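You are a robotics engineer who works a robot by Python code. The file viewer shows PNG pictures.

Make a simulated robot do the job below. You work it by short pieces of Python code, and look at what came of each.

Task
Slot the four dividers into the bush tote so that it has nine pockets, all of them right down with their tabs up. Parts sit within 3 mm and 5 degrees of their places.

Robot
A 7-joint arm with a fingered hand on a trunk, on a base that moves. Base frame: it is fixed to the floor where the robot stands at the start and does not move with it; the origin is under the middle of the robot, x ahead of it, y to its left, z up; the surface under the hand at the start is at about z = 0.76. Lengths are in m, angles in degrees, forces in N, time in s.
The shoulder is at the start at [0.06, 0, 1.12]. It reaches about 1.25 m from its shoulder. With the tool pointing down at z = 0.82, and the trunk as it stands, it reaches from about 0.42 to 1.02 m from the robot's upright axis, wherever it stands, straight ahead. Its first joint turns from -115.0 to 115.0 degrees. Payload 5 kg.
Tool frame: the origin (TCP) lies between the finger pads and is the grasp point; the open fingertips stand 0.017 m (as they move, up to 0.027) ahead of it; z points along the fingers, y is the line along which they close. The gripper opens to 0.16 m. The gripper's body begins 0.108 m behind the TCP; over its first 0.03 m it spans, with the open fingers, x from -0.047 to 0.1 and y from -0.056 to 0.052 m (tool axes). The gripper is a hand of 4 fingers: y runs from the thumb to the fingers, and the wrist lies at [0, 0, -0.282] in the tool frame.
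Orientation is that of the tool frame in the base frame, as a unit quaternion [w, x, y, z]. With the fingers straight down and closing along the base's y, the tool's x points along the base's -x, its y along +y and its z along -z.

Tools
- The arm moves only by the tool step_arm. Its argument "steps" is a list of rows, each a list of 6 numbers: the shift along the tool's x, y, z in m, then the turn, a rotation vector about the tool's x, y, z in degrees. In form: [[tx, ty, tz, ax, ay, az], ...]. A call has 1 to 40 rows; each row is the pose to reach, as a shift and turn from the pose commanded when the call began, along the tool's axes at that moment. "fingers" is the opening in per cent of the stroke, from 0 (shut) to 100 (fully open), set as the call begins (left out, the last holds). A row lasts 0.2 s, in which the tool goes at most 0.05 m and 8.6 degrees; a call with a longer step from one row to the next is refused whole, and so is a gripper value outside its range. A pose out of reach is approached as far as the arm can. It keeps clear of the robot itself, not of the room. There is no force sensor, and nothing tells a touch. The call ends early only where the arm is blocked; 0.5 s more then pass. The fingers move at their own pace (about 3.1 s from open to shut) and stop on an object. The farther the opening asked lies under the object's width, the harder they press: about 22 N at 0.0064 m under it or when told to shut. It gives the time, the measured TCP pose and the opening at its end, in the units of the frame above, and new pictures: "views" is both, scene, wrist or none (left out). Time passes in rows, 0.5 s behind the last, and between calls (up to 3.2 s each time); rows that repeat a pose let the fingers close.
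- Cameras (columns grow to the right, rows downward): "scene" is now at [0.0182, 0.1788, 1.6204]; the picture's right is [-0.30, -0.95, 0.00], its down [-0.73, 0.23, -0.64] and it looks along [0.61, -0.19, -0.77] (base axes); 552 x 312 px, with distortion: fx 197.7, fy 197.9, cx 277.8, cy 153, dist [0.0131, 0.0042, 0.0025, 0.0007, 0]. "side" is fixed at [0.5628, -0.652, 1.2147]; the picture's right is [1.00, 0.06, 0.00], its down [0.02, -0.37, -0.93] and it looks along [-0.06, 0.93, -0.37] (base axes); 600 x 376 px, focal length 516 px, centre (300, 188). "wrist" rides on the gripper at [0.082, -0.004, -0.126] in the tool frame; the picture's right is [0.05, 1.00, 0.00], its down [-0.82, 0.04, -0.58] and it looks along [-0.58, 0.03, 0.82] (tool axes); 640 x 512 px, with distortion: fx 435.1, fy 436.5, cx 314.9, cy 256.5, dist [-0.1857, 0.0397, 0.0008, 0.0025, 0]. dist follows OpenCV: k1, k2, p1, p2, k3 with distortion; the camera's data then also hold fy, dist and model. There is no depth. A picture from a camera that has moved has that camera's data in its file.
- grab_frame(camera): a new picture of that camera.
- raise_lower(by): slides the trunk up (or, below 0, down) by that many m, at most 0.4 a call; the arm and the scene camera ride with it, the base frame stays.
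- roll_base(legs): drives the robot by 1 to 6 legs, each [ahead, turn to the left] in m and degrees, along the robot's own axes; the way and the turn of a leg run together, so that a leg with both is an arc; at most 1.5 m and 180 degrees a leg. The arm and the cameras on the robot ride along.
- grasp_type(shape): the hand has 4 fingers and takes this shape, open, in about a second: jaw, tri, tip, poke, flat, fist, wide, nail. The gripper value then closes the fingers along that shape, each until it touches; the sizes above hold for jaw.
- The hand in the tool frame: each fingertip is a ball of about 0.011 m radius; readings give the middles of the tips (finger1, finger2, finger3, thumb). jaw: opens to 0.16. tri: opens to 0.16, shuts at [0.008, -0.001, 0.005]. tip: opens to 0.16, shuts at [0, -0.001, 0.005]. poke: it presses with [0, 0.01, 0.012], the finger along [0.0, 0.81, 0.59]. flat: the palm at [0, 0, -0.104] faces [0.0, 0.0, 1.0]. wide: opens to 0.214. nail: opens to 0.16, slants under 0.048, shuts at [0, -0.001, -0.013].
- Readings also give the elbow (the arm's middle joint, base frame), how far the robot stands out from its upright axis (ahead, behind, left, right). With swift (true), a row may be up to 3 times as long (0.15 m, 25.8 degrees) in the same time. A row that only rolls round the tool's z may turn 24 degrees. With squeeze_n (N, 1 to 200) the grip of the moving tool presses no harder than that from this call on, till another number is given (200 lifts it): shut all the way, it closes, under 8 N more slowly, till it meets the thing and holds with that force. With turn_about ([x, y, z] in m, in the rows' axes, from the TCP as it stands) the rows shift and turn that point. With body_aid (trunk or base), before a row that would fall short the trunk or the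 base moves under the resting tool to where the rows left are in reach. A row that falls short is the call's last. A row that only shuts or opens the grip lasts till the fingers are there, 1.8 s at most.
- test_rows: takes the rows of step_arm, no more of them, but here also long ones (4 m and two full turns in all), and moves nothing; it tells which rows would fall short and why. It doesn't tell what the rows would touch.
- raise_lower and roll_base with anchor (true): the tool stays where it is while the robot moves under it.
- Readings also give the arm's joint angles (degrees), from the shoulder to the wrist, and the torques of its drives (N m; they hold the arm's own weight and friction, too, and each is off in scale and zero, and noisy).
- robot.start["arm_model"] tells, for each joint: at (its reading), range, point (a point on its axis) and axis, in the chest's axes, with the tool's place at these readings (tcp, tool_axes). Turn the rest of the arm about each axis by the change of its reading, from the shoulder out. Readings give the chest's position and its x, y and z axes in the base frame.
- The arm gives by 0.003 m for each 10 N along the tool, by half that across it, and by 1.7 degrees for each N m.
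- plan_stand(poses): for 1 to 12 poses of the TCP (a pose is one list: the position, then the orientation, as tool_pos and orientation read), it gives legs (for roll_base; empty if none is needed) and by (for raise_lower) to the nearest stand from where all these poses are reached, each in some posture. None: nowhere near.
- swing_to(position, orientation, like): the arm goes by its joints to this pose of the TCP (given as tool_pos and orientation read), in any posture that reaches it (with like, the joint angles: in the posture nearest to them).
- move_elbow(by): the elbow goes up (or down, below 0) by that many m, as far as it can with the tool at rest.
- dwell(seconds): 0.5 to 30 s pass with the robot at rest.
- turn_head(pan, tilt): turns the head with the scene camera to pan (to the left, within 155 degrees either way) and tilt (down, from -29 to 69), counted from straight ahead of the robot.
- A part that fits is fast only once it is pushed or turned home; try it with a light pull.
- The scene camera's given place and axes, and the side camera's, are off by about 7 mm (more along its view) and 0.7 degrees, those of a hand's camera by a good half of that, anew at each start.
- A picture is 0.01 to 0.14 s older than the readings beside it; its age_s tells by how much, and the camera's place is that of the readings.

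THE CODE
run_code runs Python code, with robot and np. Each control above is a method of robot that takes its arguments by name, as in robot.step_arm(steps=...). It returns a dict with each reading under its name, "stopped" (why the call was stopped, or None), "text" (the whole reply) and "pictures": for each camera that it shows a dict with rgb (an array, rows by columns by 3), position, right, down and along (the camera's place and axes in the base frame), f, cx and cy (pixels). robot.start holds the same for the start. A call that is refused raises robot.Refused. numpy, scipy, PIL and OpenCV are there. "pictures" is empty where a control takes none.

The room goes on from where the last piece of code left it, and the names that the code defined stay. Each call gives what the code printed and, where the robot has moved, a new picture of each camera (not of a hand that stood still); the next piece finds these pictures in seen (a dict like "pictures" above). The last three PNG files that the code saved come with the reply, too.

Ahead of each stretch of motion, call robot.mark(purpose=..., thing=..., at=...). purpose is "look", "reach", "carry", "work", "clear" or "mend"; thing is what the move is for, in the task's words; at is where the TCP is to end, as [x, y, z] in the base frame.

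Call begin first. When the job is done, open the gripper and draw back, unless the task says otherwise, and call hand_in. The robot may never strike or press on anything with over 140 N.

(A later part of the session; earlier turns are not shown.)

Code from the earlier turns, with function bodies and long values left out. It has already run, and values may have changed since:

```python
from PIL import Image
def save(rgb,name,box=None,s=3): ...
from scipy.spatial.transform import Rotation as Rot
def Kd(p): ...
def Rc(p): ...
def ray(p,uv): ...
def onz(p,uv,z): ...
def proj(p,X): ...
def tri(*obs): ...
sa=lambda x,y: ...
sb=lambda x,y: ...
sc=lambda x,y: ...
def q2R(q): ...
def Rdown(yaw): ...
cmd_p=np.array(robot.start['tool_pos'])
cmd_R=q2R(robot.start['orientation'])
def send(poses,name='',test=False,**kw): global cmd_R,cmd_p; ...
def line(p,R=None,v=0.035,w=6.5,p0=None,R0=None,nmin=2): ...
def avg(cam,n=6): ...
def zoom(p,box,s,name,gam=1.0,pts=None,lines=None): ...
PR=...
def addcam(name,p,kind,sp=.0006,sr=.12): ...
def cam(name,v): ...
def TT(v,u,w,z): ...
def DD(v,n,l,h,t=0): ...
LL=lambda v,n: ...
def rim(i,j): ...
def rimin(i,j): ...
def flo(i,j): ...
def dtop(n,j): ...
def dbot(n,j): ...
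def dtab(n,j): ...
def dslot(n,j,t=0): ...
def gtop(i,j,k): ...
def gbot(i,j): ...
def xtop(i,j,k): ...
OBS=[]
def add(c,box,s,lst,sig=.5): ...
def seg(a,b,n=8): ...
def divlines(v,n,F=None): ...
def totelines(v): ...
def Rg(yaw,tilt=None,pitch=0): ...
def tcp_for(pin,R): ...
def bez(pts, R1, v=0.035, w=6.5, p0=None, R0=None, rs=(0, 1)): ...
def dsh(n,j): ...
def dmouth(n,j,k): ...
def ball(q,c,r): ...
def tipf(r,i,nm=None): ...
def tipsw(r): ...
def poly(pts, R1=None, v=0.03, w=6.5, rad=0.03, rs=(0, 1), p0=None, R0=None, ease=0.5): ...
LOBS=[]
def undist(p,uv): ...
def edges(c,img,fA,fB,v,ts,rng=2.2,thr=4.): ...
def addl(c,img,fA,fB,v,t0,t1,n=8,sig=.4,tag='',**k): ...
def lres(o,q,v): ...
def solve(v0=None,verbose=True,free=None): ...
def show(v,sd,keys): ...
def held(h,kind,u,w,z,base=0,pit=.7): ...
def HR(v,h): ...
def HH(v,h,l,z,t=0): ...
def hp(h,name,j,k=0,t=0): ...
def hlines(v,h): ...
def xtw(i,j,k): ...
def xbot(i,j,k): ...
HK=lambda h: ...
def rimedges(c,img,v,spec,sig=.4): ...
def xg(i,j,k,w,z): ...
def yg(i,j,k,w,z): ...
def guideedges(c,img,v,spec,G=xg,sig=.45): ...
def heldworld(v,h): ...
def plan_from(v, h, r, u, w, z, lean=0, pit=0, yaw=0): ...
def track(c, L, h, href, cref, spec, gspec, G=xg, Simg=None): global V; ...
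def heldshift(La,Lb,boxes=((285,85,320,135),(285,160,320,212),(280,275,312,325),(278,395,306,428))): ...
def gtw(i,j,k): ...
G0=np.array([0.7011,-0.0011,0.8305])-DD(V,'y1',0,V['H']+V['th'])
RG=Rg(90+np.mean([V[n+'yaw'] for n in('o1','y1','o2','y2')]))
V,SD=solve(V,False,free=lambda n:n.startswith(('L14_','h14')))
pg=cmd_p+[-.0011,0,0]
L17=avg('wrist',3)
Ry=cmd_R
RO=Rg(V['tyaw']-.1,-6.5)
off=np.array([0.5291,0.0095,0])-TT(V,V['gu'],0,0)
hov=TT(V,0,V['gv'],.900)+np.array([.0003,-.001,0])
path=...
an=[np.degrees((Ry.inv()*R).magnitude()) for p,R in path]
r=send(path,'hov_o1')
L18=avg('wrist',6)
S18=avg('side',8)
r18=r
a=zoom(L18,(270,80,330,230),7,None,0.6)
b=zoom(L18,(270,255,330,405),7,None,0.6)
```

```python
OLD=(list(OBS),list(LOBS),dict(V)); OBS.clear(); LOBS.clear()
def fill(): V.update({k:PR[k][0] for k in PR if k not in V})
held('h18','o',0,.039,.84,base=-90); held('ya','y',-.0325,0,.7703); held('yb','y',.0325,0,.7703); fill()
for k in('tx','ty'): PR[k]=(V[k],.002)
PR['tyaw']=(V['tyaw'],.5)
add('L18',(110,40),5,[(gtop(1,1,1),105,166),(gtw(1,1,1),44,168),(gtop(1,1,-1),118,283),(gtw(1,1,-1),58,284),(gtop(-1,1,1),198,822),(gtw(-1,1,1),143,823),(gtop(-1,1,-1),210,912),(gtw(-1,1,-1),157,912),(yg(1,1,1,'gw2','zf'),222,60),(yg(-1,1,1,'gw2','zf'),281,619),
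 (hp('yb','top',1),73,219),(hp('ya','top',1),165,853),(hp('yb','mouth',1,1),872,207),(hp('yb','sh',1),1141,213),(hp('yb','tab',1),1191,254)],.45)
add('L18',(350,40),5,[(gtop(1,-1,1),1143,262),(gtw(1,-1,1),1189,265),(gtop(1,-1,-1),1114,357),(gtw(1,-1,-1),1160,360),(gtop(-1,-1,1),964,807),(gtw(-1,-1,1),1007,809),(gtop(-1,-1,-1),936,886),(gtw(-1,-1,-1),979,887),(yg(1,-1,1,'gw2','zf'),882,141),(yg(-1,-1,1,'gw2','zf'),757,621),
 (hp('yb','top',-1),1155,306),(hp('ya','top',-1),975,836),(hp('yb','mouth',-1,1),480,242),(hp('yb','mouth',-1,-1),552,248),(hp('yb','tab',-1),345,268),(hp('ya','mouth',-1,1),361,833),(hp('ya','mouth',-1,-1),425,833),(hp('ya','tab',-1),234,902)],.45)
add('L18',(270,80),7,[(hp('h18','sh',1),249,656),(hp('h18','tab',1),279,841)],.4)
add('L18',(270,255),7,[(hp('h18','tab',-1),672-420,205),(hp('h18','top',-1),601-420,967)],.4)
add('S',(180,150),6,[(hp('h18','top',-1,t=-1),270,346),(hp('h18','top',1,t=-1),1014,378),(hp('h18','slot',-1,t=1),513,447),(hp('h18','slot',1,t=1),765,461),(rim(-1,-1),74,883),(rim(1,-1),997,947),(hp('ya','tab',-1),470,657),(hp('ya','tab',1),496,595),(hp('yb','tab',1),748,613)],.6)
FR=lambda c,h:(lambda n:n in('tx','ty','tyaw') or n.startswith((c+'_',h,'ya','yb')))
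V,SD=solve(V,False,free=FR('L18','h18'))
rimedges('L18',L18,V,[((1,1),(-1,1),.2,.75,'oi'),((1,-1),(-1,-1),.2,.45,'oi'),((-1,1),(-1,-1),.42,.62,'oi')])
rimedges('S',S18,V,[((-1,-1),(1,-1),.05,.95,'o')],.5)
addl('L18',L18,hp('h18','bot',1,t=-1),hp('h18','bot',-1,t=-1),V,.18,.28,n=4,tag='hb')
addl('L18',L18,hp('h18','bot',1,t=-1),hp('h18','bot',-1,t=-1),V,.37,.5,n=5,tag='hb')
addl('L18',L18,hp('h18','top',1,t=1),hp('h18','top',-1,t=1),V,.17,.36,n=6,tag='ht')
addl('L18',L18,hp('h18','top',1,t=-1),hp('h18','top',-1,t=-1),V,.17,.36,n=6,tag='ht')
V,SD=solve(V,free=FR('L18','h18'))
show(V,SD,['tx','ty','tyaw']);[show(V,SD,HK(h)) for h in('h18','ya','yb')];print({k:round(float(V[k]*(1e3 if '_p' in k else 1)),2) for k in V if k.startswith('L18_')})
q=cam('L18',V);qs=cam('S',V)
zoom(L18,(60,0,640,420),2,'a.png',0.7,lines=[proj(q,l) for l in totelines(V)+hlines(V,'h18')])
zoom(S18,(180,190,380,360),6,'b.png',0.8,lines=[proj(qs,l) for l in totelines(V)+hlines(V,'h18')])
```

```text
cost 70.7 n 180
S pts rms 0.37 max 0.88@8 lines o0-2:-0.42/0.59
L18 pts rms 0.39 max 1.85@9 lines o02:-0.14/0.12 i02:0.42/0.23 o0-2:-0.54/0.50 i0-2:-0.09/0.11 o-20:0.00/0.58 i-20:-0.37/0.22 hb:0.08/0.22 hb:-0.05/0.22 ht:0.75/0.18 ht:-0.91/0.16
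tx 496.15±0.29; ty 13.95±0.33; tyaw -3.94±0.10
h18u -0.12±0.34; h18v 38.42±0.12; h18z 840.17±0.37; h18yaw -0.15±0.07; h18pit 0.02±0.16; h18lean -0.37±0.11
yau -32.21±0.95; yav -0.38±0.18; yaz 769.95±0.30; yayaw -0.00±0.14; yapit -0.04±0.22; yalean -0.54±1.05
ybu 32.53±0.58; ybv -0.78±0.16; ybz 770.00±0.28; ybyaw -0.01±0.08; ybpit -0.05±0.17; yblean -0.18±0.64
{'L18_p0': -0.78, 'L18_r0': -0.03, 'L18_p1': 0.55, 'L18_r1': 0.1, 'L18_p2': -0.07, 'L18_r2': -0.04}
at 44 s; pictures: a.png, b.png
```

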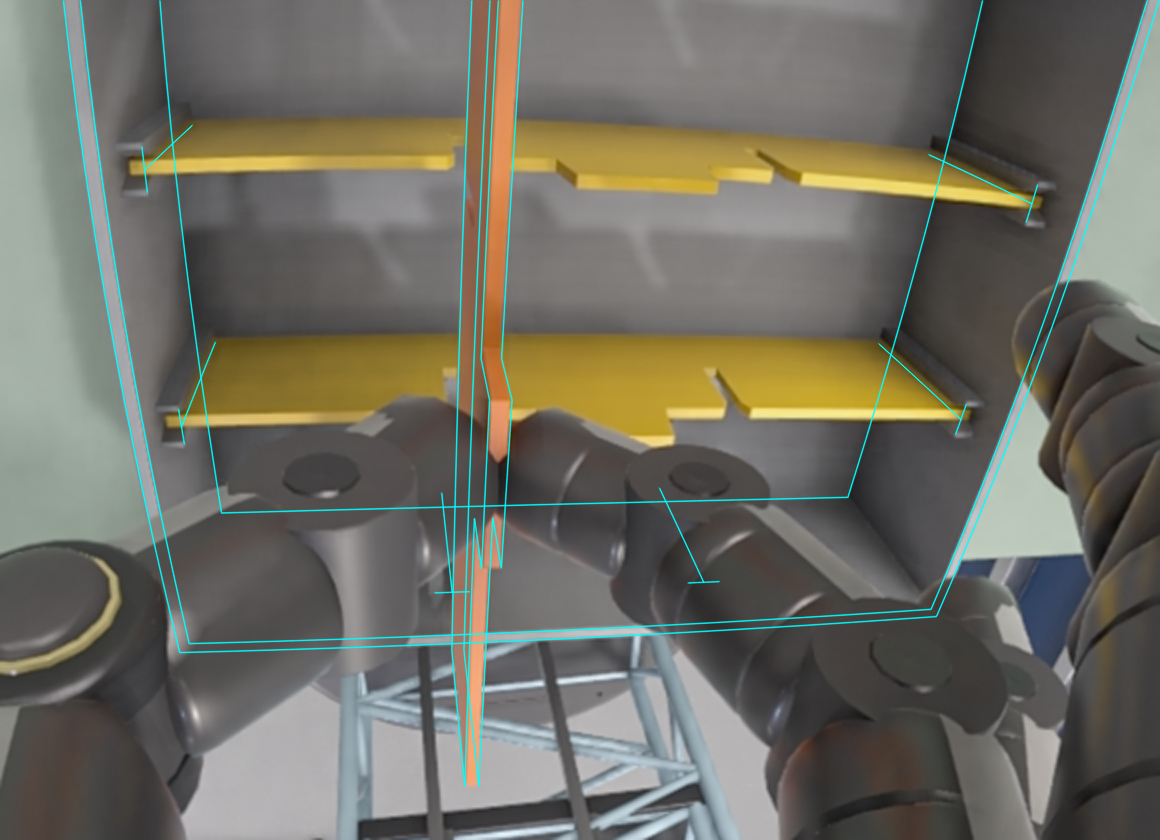

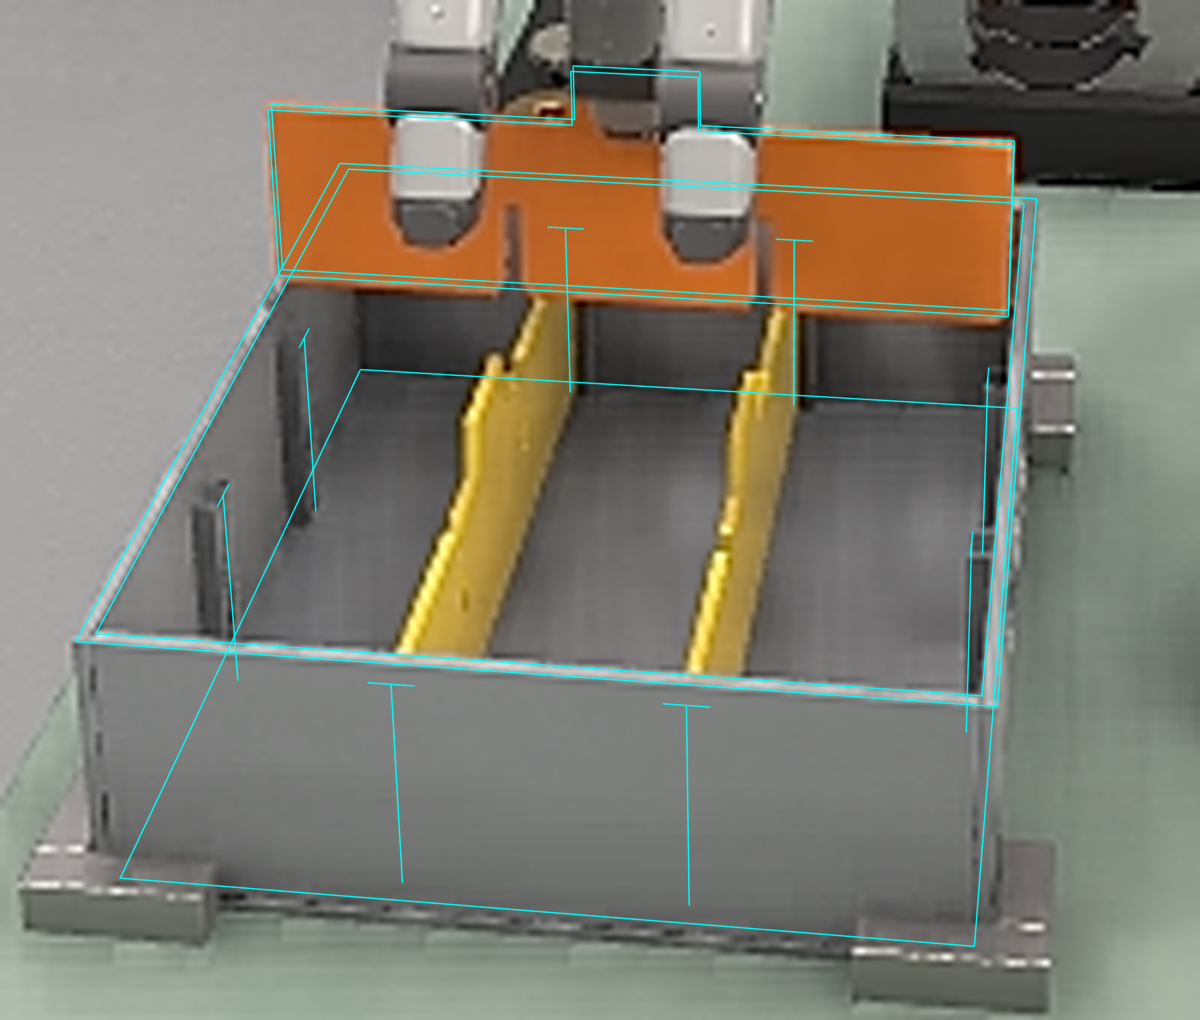

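```python
pt,D=plan_from(V,'h18',r18,0,V['gv']-.0002,V['h18z']); d=pt-r18['tool_pos']; print(d,np.degrees(D.as_rotvec()))
Rn=D*cmd_R; base_p=cmd_p+[d[0],d[1],0]; z0=V['h18z']
zs=[.8375,.834,.8295,.8245,.8195,.8135,.8065,.800,.795,.7915,.7895]
r=send([(base_p+[0,0,z-z0],Rn) for z in zs],'mid_o1'); print(r['fingertips'],r['joint torques'])
L19=avg('wrist',4); S19=avg('side',6); r19=r
OB=((290,160,325,212),(285,265,320,300),(280,370,310,402))
print(np.round(np.array(heldshift(L18,L19,OB)),2).tolist())
zoom(L19,(0,0,640,512),2,'a.png',0.7)
zoom(S19,(180,190,380,360),6,'b.png',0.8)
```

```text
[ 0.0001 -0.      0.    ] [ 0.3696 -0.0088  0.1476]
mid_o1 rows 11 stopped None t 46.5 cmd [0.4991 0.0526 0.8493] pos [0.4992, 0.0539, 0.8506] d(mm) [0.1 1.3 1.3] rot err [ 0.04 -0.23 -0.17] w 0.0011
[[0.03, 0.0945, 0.0049], [0.0001, 0.0098, 0.0043], [-0.0298, 0.0949, 0.0049], [0.0001, -0.0094, 0.0025]] [-1.51, -25.12, -2.37, -10.34, 0.26, 0.42, -0.76]
[[4.58, 39.32], [0.19, 0.21], [-0.22, 0.45]]
at 47 s; pictures: scene, wrist, side, a.png, b.png
```

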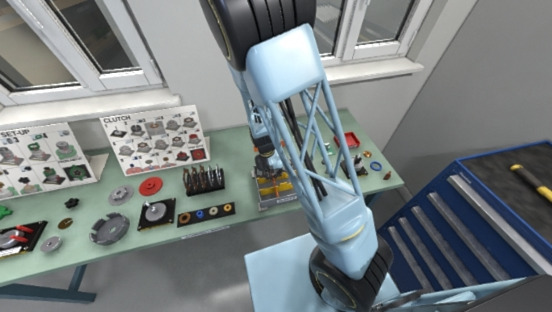

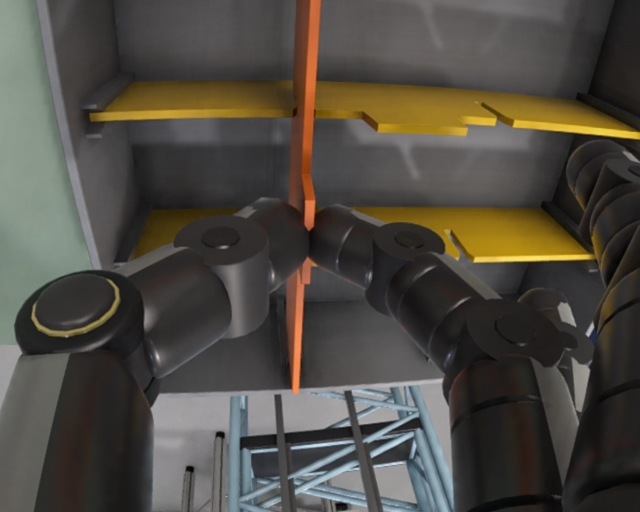

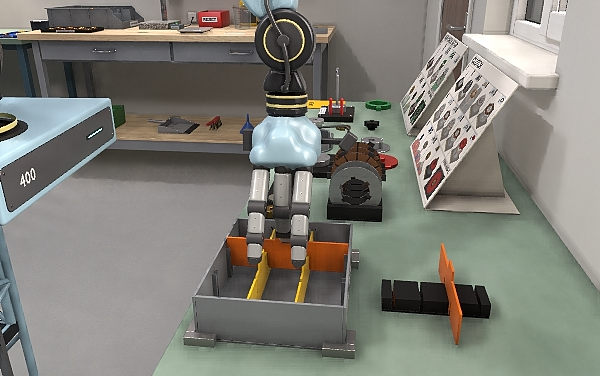

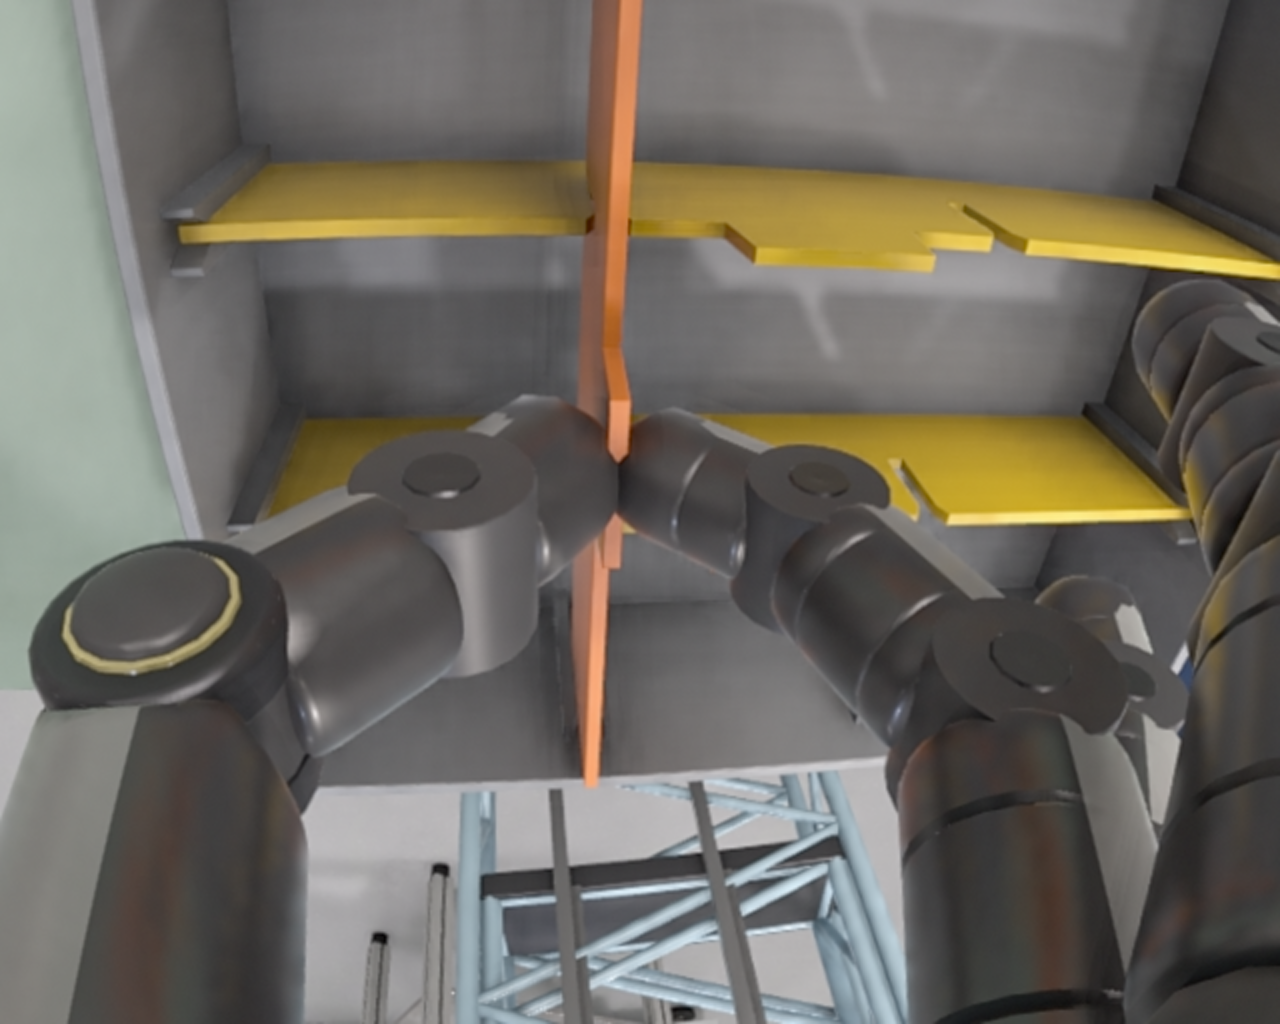

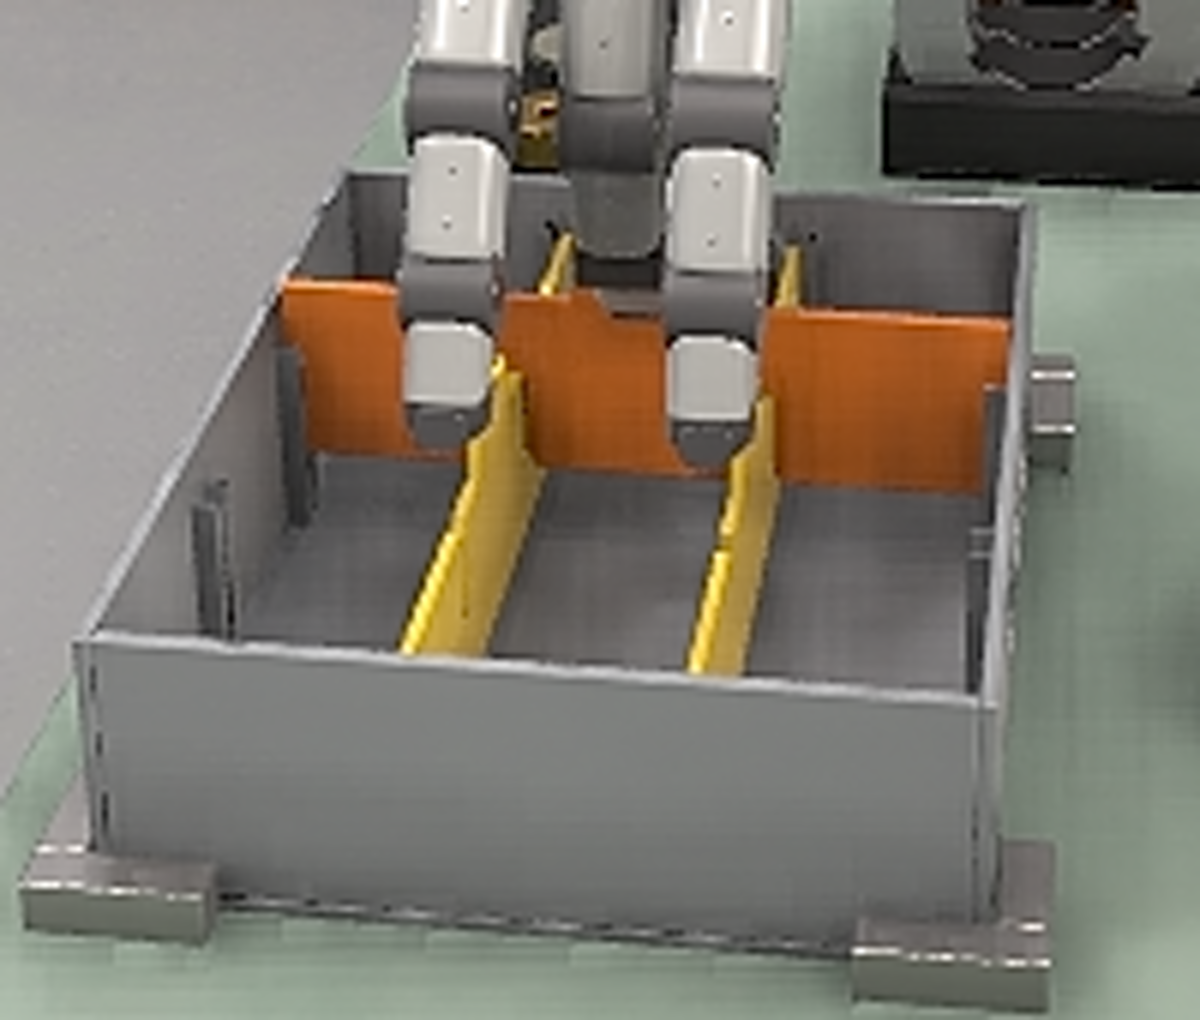

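```python
r=send(line(cmd_p+[0,0,-.0233],v=.005),'down_o1'); print(r['fingertips'],r['joint torques'])
L20=avg('wrist',4); S20=avg('side',6); r20=r
print(np.round(np.array(heldshift(L18,L20,OB[1:])),2).tolist())
zoom(L20,(0,0,640,512),2,'a.png',0.7)
held('oa','o',0,V['gv'],.770,base=-90);fill()
zoom(S20,(180,190,380,360),6,'b.png',0.8,lines=[proj(cam('S',V),l) for l in hlines(V,'oa')[8:]])
```

```text
down_o1 rows 6 stopped None t 47.9 cmd [0.4991 0.0526 0.826 ] pos [0.4991, 0.0543, 0.8298] d(mm) [-0.   1.7  3.8] rot err [ 0.04 -0.23 -0.17] w 0.0011
[[0.03, 0.0945, 0.0049], [0.0001, 0.0098, 0.0043], [-0.0298, 0.0949, 0.0049], [0.0001, -0.0094, 0.0025]] [-1.54, -21.97, -1.4, -7.96, 0.44, 0.21, -0.79]
[[-0.72, 9.97], [0.63, 2.83]]
at 48 s; pictures: scene, wrist, side, a.png, b.png
```

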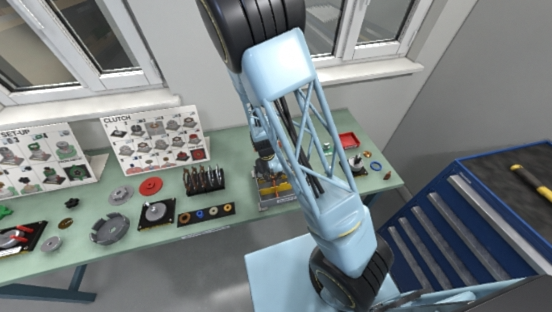

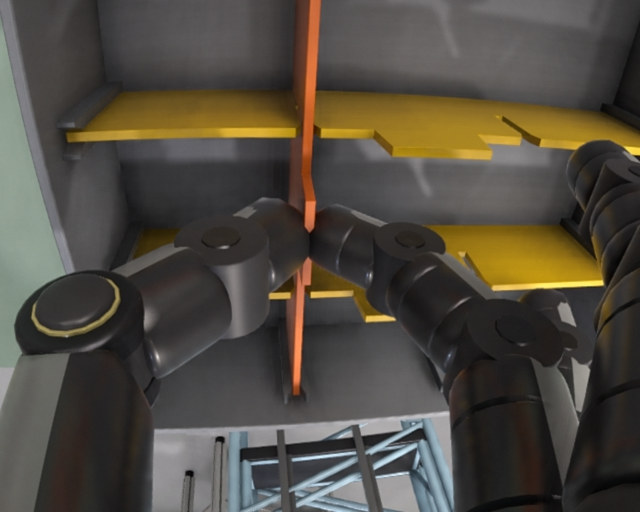

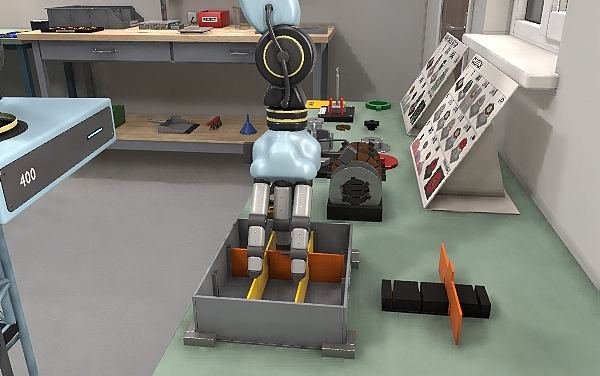

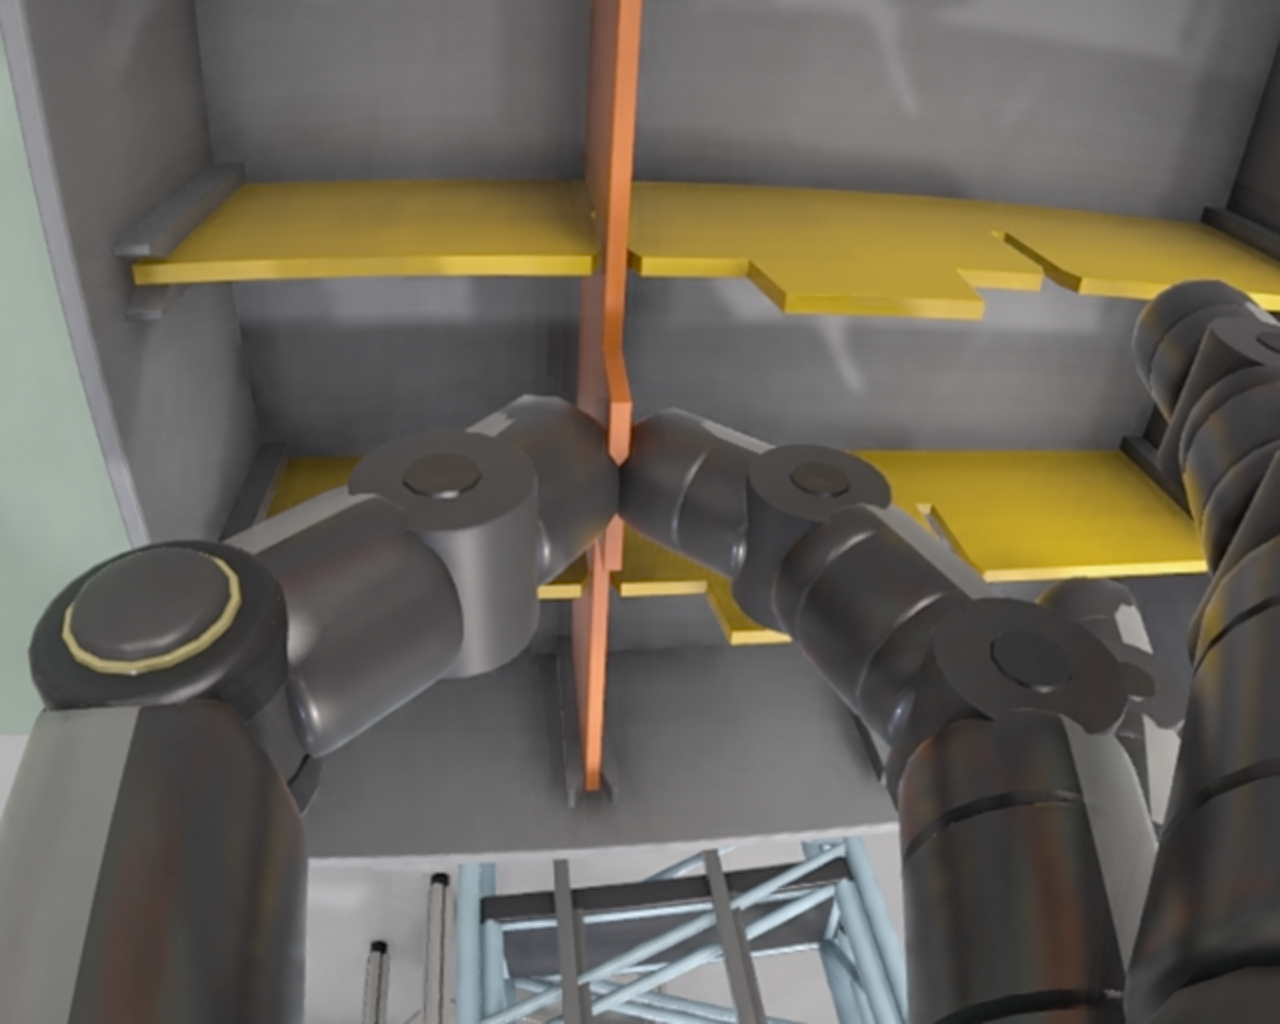

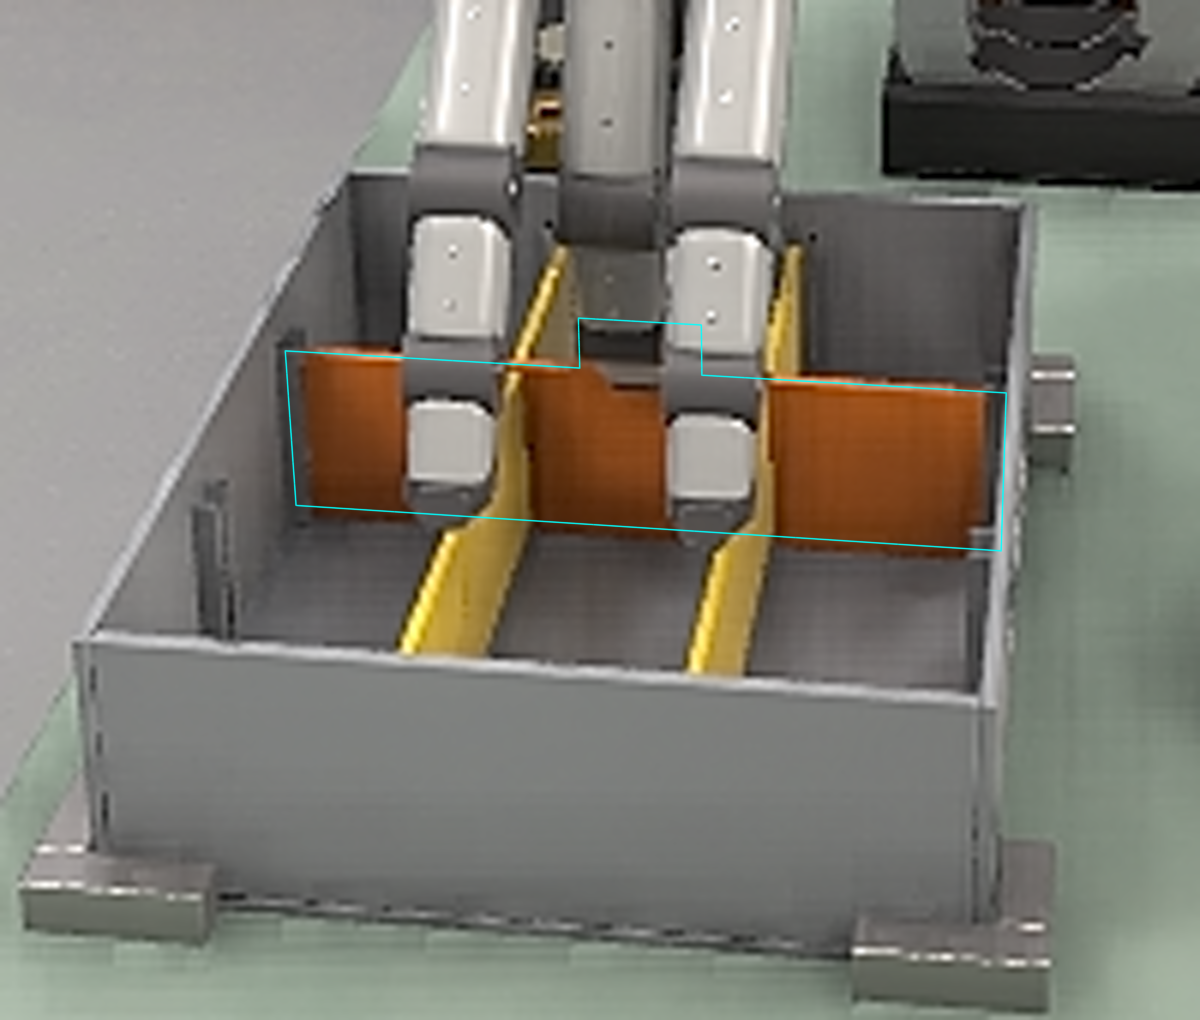

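```python
robot.mark(purpose='clear',thing='first orange divider',at=[float(x) for x in cmd_p+[0,0,.003]])
r=send([(cmd_p+[0,0,.002],cmd_R),(cmd_p+[0,0,.003],cmd_R)],'open_o1',fingers=9); print(r['fingertips'])
gp=DD(V,'o2',0,V['H']+V['th'])+G0+[-.0004,.0005,0]; print(gp)
path=poly([[cmd_p[0],cmd_p[1],.882],[gp[0],gp[1],.882],gp],RG,v=.03,w=8.5,rad=.03,ease=.8,rs=(.09,.89))
an=[np.degrees((cmd_R.inv()*R).magnitude()) for p,R in path]; print(np.round(np.diff(an),1)); print(np.array([np.r_[p,a] for (p,R),a in zip(path,an)]))
if r['width']>.003 and np.diff(an).max()<8.55:
    robot.mark(purpose='reach',thing='second orange divider',at=[float(x) for x in gp])
    r=send(path,'at_o2',fingers=9); print(r['fingertips']); print(tipsw(r))
    L21=avg('wrist',4); S21=avg('side',6); r21=r
    zoom(L21,(170,60,510,420),3,'a.png',0.7)
    zoom(S21,(180,190,540,370),4,'b.png',0.8)
```

```text
open_o1 rows 2 stopped None t 48.8 cmd [0.4991 0.0526 0.829 ] pos [0.4991, 0.0547, 0.8302] d(mm) [-0.   2.1  1.2] rot err [ 0.04 -0.23 -0.17] w 0.0056
[[0.03, 0.0945, 0.0049], [0.0002, 0.0124, 0.0051], [-0.0298, 0.0949, 0.0049], [0.0002, -0.0115, 0.0032]]
[ 0.7406 -0.0032  0.8305]
[0.  0.  4.9 6.3 7.  7.6 8.  8.2 8.3 8.2 8.  7.6 7.  6.3 2.6 0.  0.  0. ]
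[[ 0.4991  0.0526  0.8346  0.    ]
 [ 0.4991  0.0526  0.8441  0.    ]
 [ 0.4994  0.0526  0.8571  0.    ]
 [ 0.5044  0.0514  0.872   4.8962]
 [ 0.5195  0.0479  0.8812 11.2072]
 [ 0.5395  0.0433  0.882  18.2263]
 [ 0.5611  0.0383  0.882  25.7962]
 [ 0.5839  0.033   0.882  33.7596]
 [ 0.6073  0.0276  0.882  41.9589]
 [ 0.631   0.0222  0.882  50.237 ]
 [ 0.6544  0.0168  0.882  58.4364]
 [ 0.6771  0.0115  0.882  66.3997]
 [ 0.6988  0.0065  0.882  73.9696]
 [ 0.7188  0.0019  0.8814 80.9887]
 [ 0.7345 -0.0017  0.8731 87.2997]
 [ 0.7402 -0.0031  0.8585 89.9472]
 [ 0.7406 -0.0032  0.8456 89.9472]
 [ 0.7406 -0.0032  0.8361 89.9472]
 [ 0.7406 -0.0032  0.8305 89.9472]]
at_o2 rows 19 stopped None t 53.1 cmd [ 0.7406 -0.0032  0.8305] pos [0.7404, -0.0018, 0.8313] d(mm) [-0.2  1.4  0.8] rot err [-0.17 -0.04 -0.  ] w 0.0137
[[0.0306, 0.1225, -0.0121], [-0.0001, 0.0165, 0.0061], [-0.0299, 0.1253, -0.0155], [-0.0002, -0.0197, 0.004]]
[[ 0.8634  0.0206  0.853 ]
 [ 0.7573 -0.0031  0.8265]
 [ 0.8618 -0.04    0.8568]
 [ 0.7211 -0.0007  0.8258]]
at 53 s; pictures: scene, wrist, side, a.png, b.png
```

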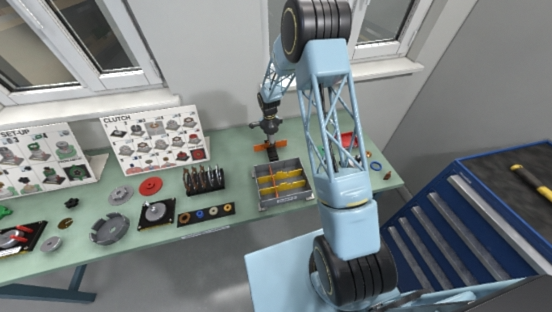

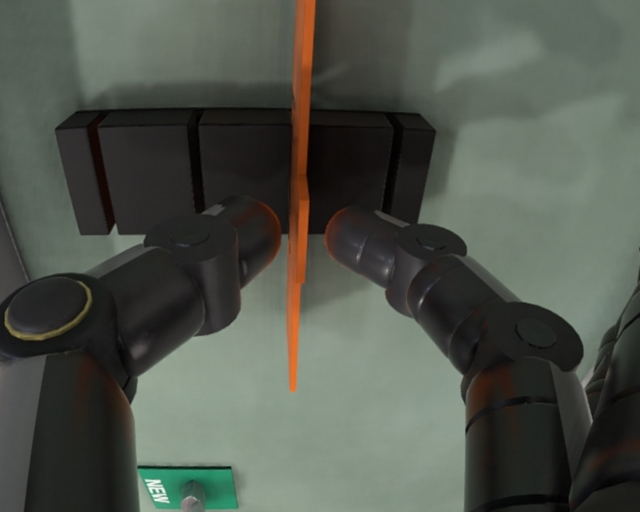

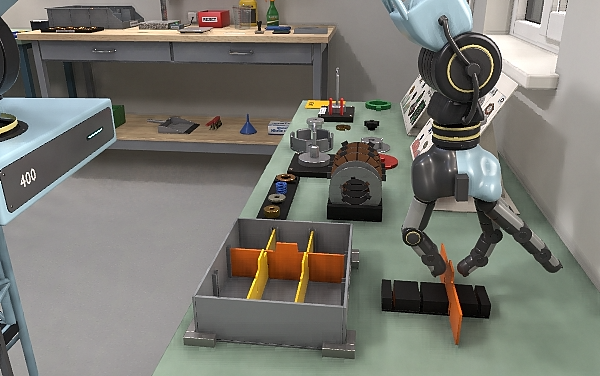

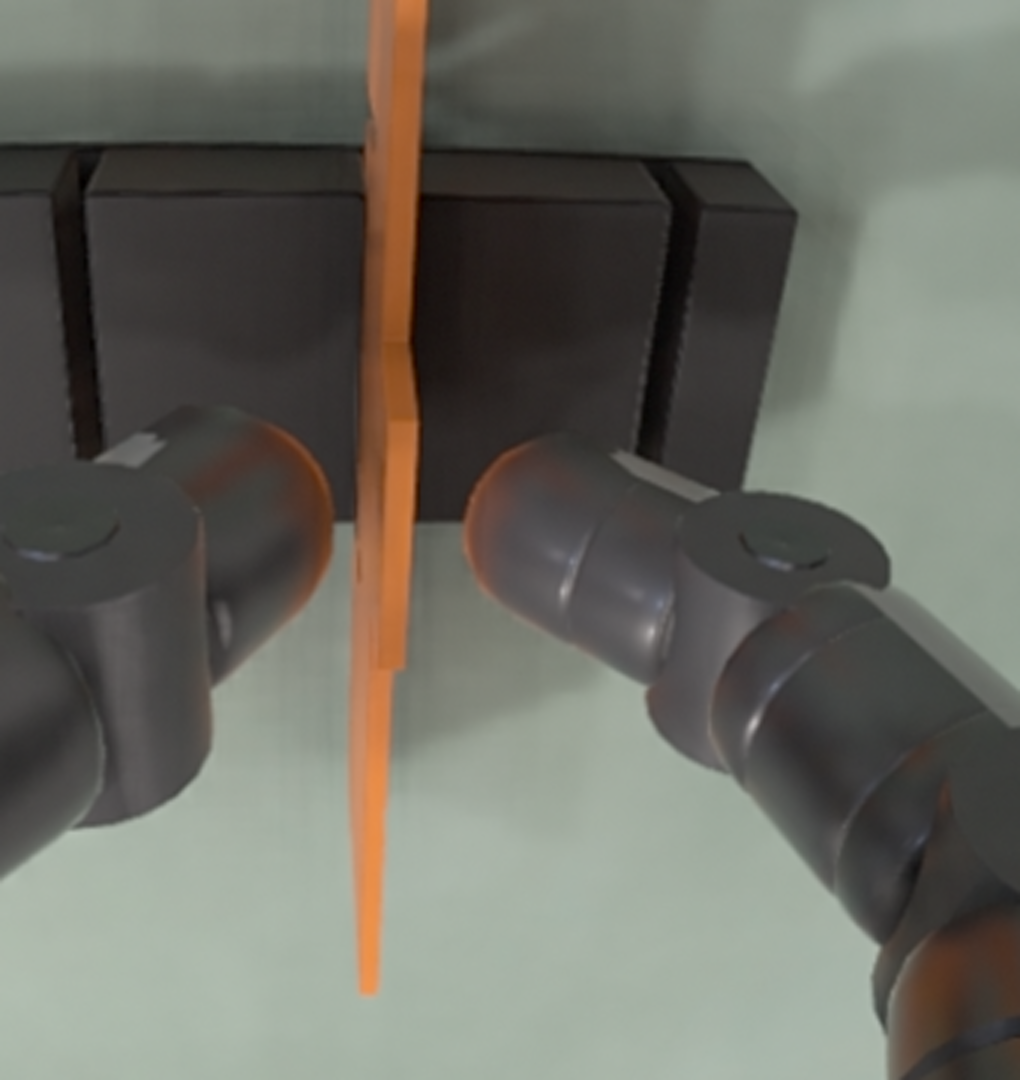

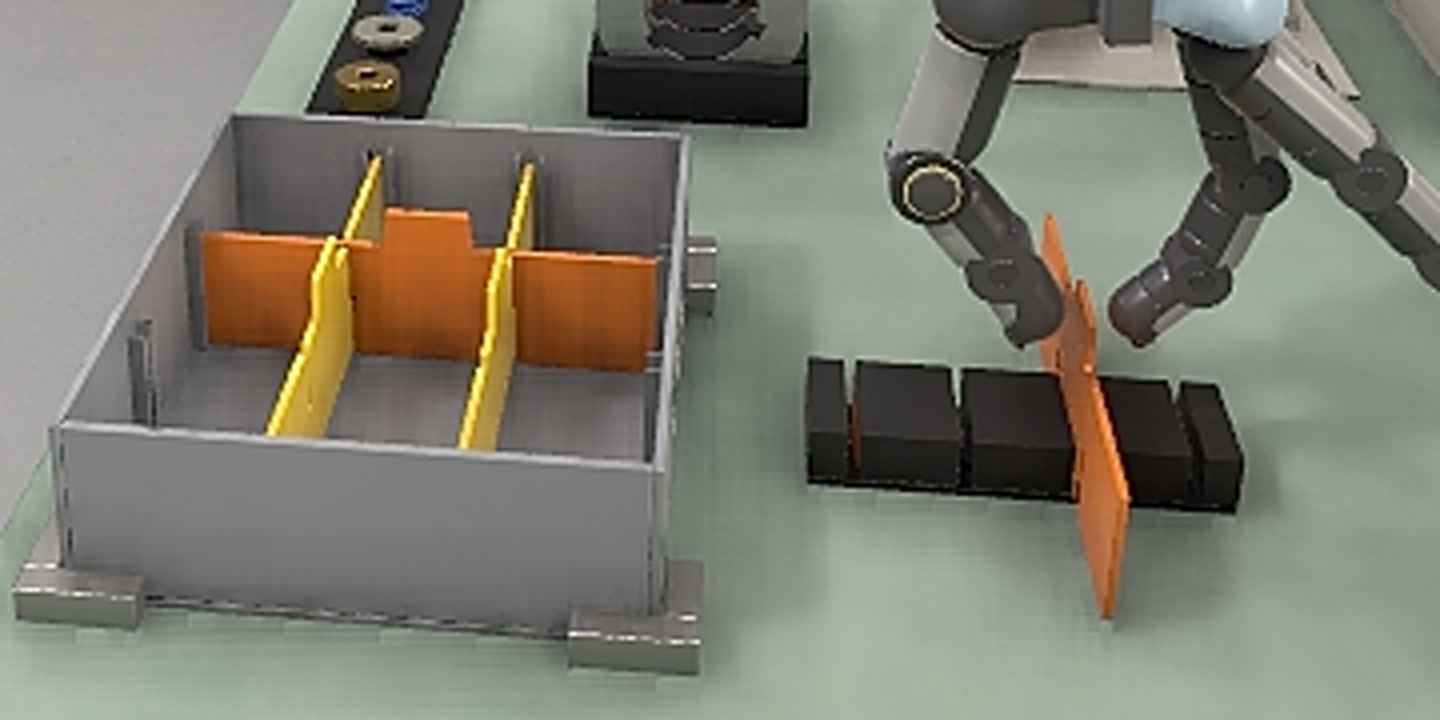

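```python
print('platform corner',tri((cam('S',V),(111,100)),(cam('C',V),(245,255))))
r=send([(cmd_p,cmd_R)],'grip_o2',fingers=0); print(r['fingertips'])
Ry=cmd_R; RO2=Rg(180+V['tyaw'],-6.3)
hov=TT(V,0,-V['gv'],.900)+np.array([-.0002,-.0007,0])
path=poly([cmd_p+[0,0,.092],[hov[0],hov[1],cmd_p[2]+.092],hov],RO2,v=.028,w=8.3,rad=[.022,.026],ease=.7,rs=(.21,.96))
an=[np.degrees((Ry.inv()*R).magnitude()) for p,R in path]; print(np.array([np.r_[p,a] for (p,R),a in zip(path,an)]))
t=send(path,test=True)['text'];print(t)
if t.startswith('every') and np.diff(an).max()<8.55 and r['width']<.003:
    robot.mark(purpose='carry',thing='second orange divider',at=[float(hov[0]),float(hov[1]),0.829])
    r=send(path,'hov_o2'); print(r['fingertips'],r['joint angles'])
    L22=avg('wrist',6); S22=avg('side',8); r22=r
    zoom(L22,(40,40,290,235),5,'a.png',0.55)
    zoom(L22,(350,40,600,235),5,'b.png',0.55)
    zoom(S22,(180,170,380,360),6,'c.png',0.8)
```

```text
platform corner (array([0.1748, 0.2283, 1.0136]), [0.0014, 0.0014])
grip_o2 rows 1 stopped None t 54.2 cmd [ 0.7406 -0.0032  0.8305] pos [0.7404, -0.0017, 0.8314] d(mm) [-0.2  1.5  0.9] rot err [-0.17 -0.04 -0.  ] w 0.0
[[0.0295, 0.1189, -0.0102], [0.0002, 0.0091, 0.0066], [-0.0308, 0.1204, -0.0119], [0.0003, -0.0105, 0.0034]]
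[[ 0.7406 -0.0032  0.8374  0.    ]
 [ 0.7406 -0.0032  0.8477  0.    ]
 [ 0.7406 -0.0032  0.8608  0.    ]
 [ 0.7406 -0.0032  0.8764  0.    ]
 [ 0.7406 -0.0032  0.8943  0.    ]
 [ 0.7377 -0.0034  0.9135  3.7426]
 [ 0.7198 -0.005   0.9225 11.063 ]
 [ 0.6977 -0.0071  0.9225 18.7612]
 [ 0.6749 -0.0091  0.9225 26.7113]
 [ 0.6517 -0.0113  0.9225 34.7873]
 [ 0.6285 -0.0134  0.9225 42.8634]
 [ 0.6057 -0.0154  0.9225 50.8135]
 [ 0.5836 -0.0175  0.9225 58.5117]
 [ 0.5625 -0.0194  0.9225 65.832 ]
 [ 0.543  -0.0211  0.9225 72.6485]
 [ 0.5252 -0.0228  0.9225 78.8353]
 [ 0.5096 -0.0242  0.9216 84.2663]
 [ 0.4981 -0.0252  0.9159 88.8156]
 [ 0.4937 -0.0256  0.9069 89.9672]
 [ 0.4933 -0.0257  0.9    89.9672]]
every row is in reach
fingertips at the last pose, as now bent (base frame): [[0.471, 0.094, 0.924], [0.493, -0.015, 0.896], [0.531, 0.092, 0.925], [0.492, -0.035, 0.896]]
hov_o2 rows 20 stopped None t 58.6 cmd [ 0.4933 -0.0257  0.9   ] pos [0.4933, -0.0251, 0.9004] d(mm) [0.  0.6 0.4] rot err [-0.22 -0.11 -0.2 ] w 0.0
[[0.0301, 0.0967, 0.0045], [0.0002, 0.0091, 0.0066], [-0.0305, 0.0942, 0.0038], [0.0, -0.0104, 0.0022]] [40.6, 22.5, 37.5, 136.4, -16.7, 26.4, -76.1]
at 59 s; pictures: scene, wrist, side, a.png, b.png, c.png
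```

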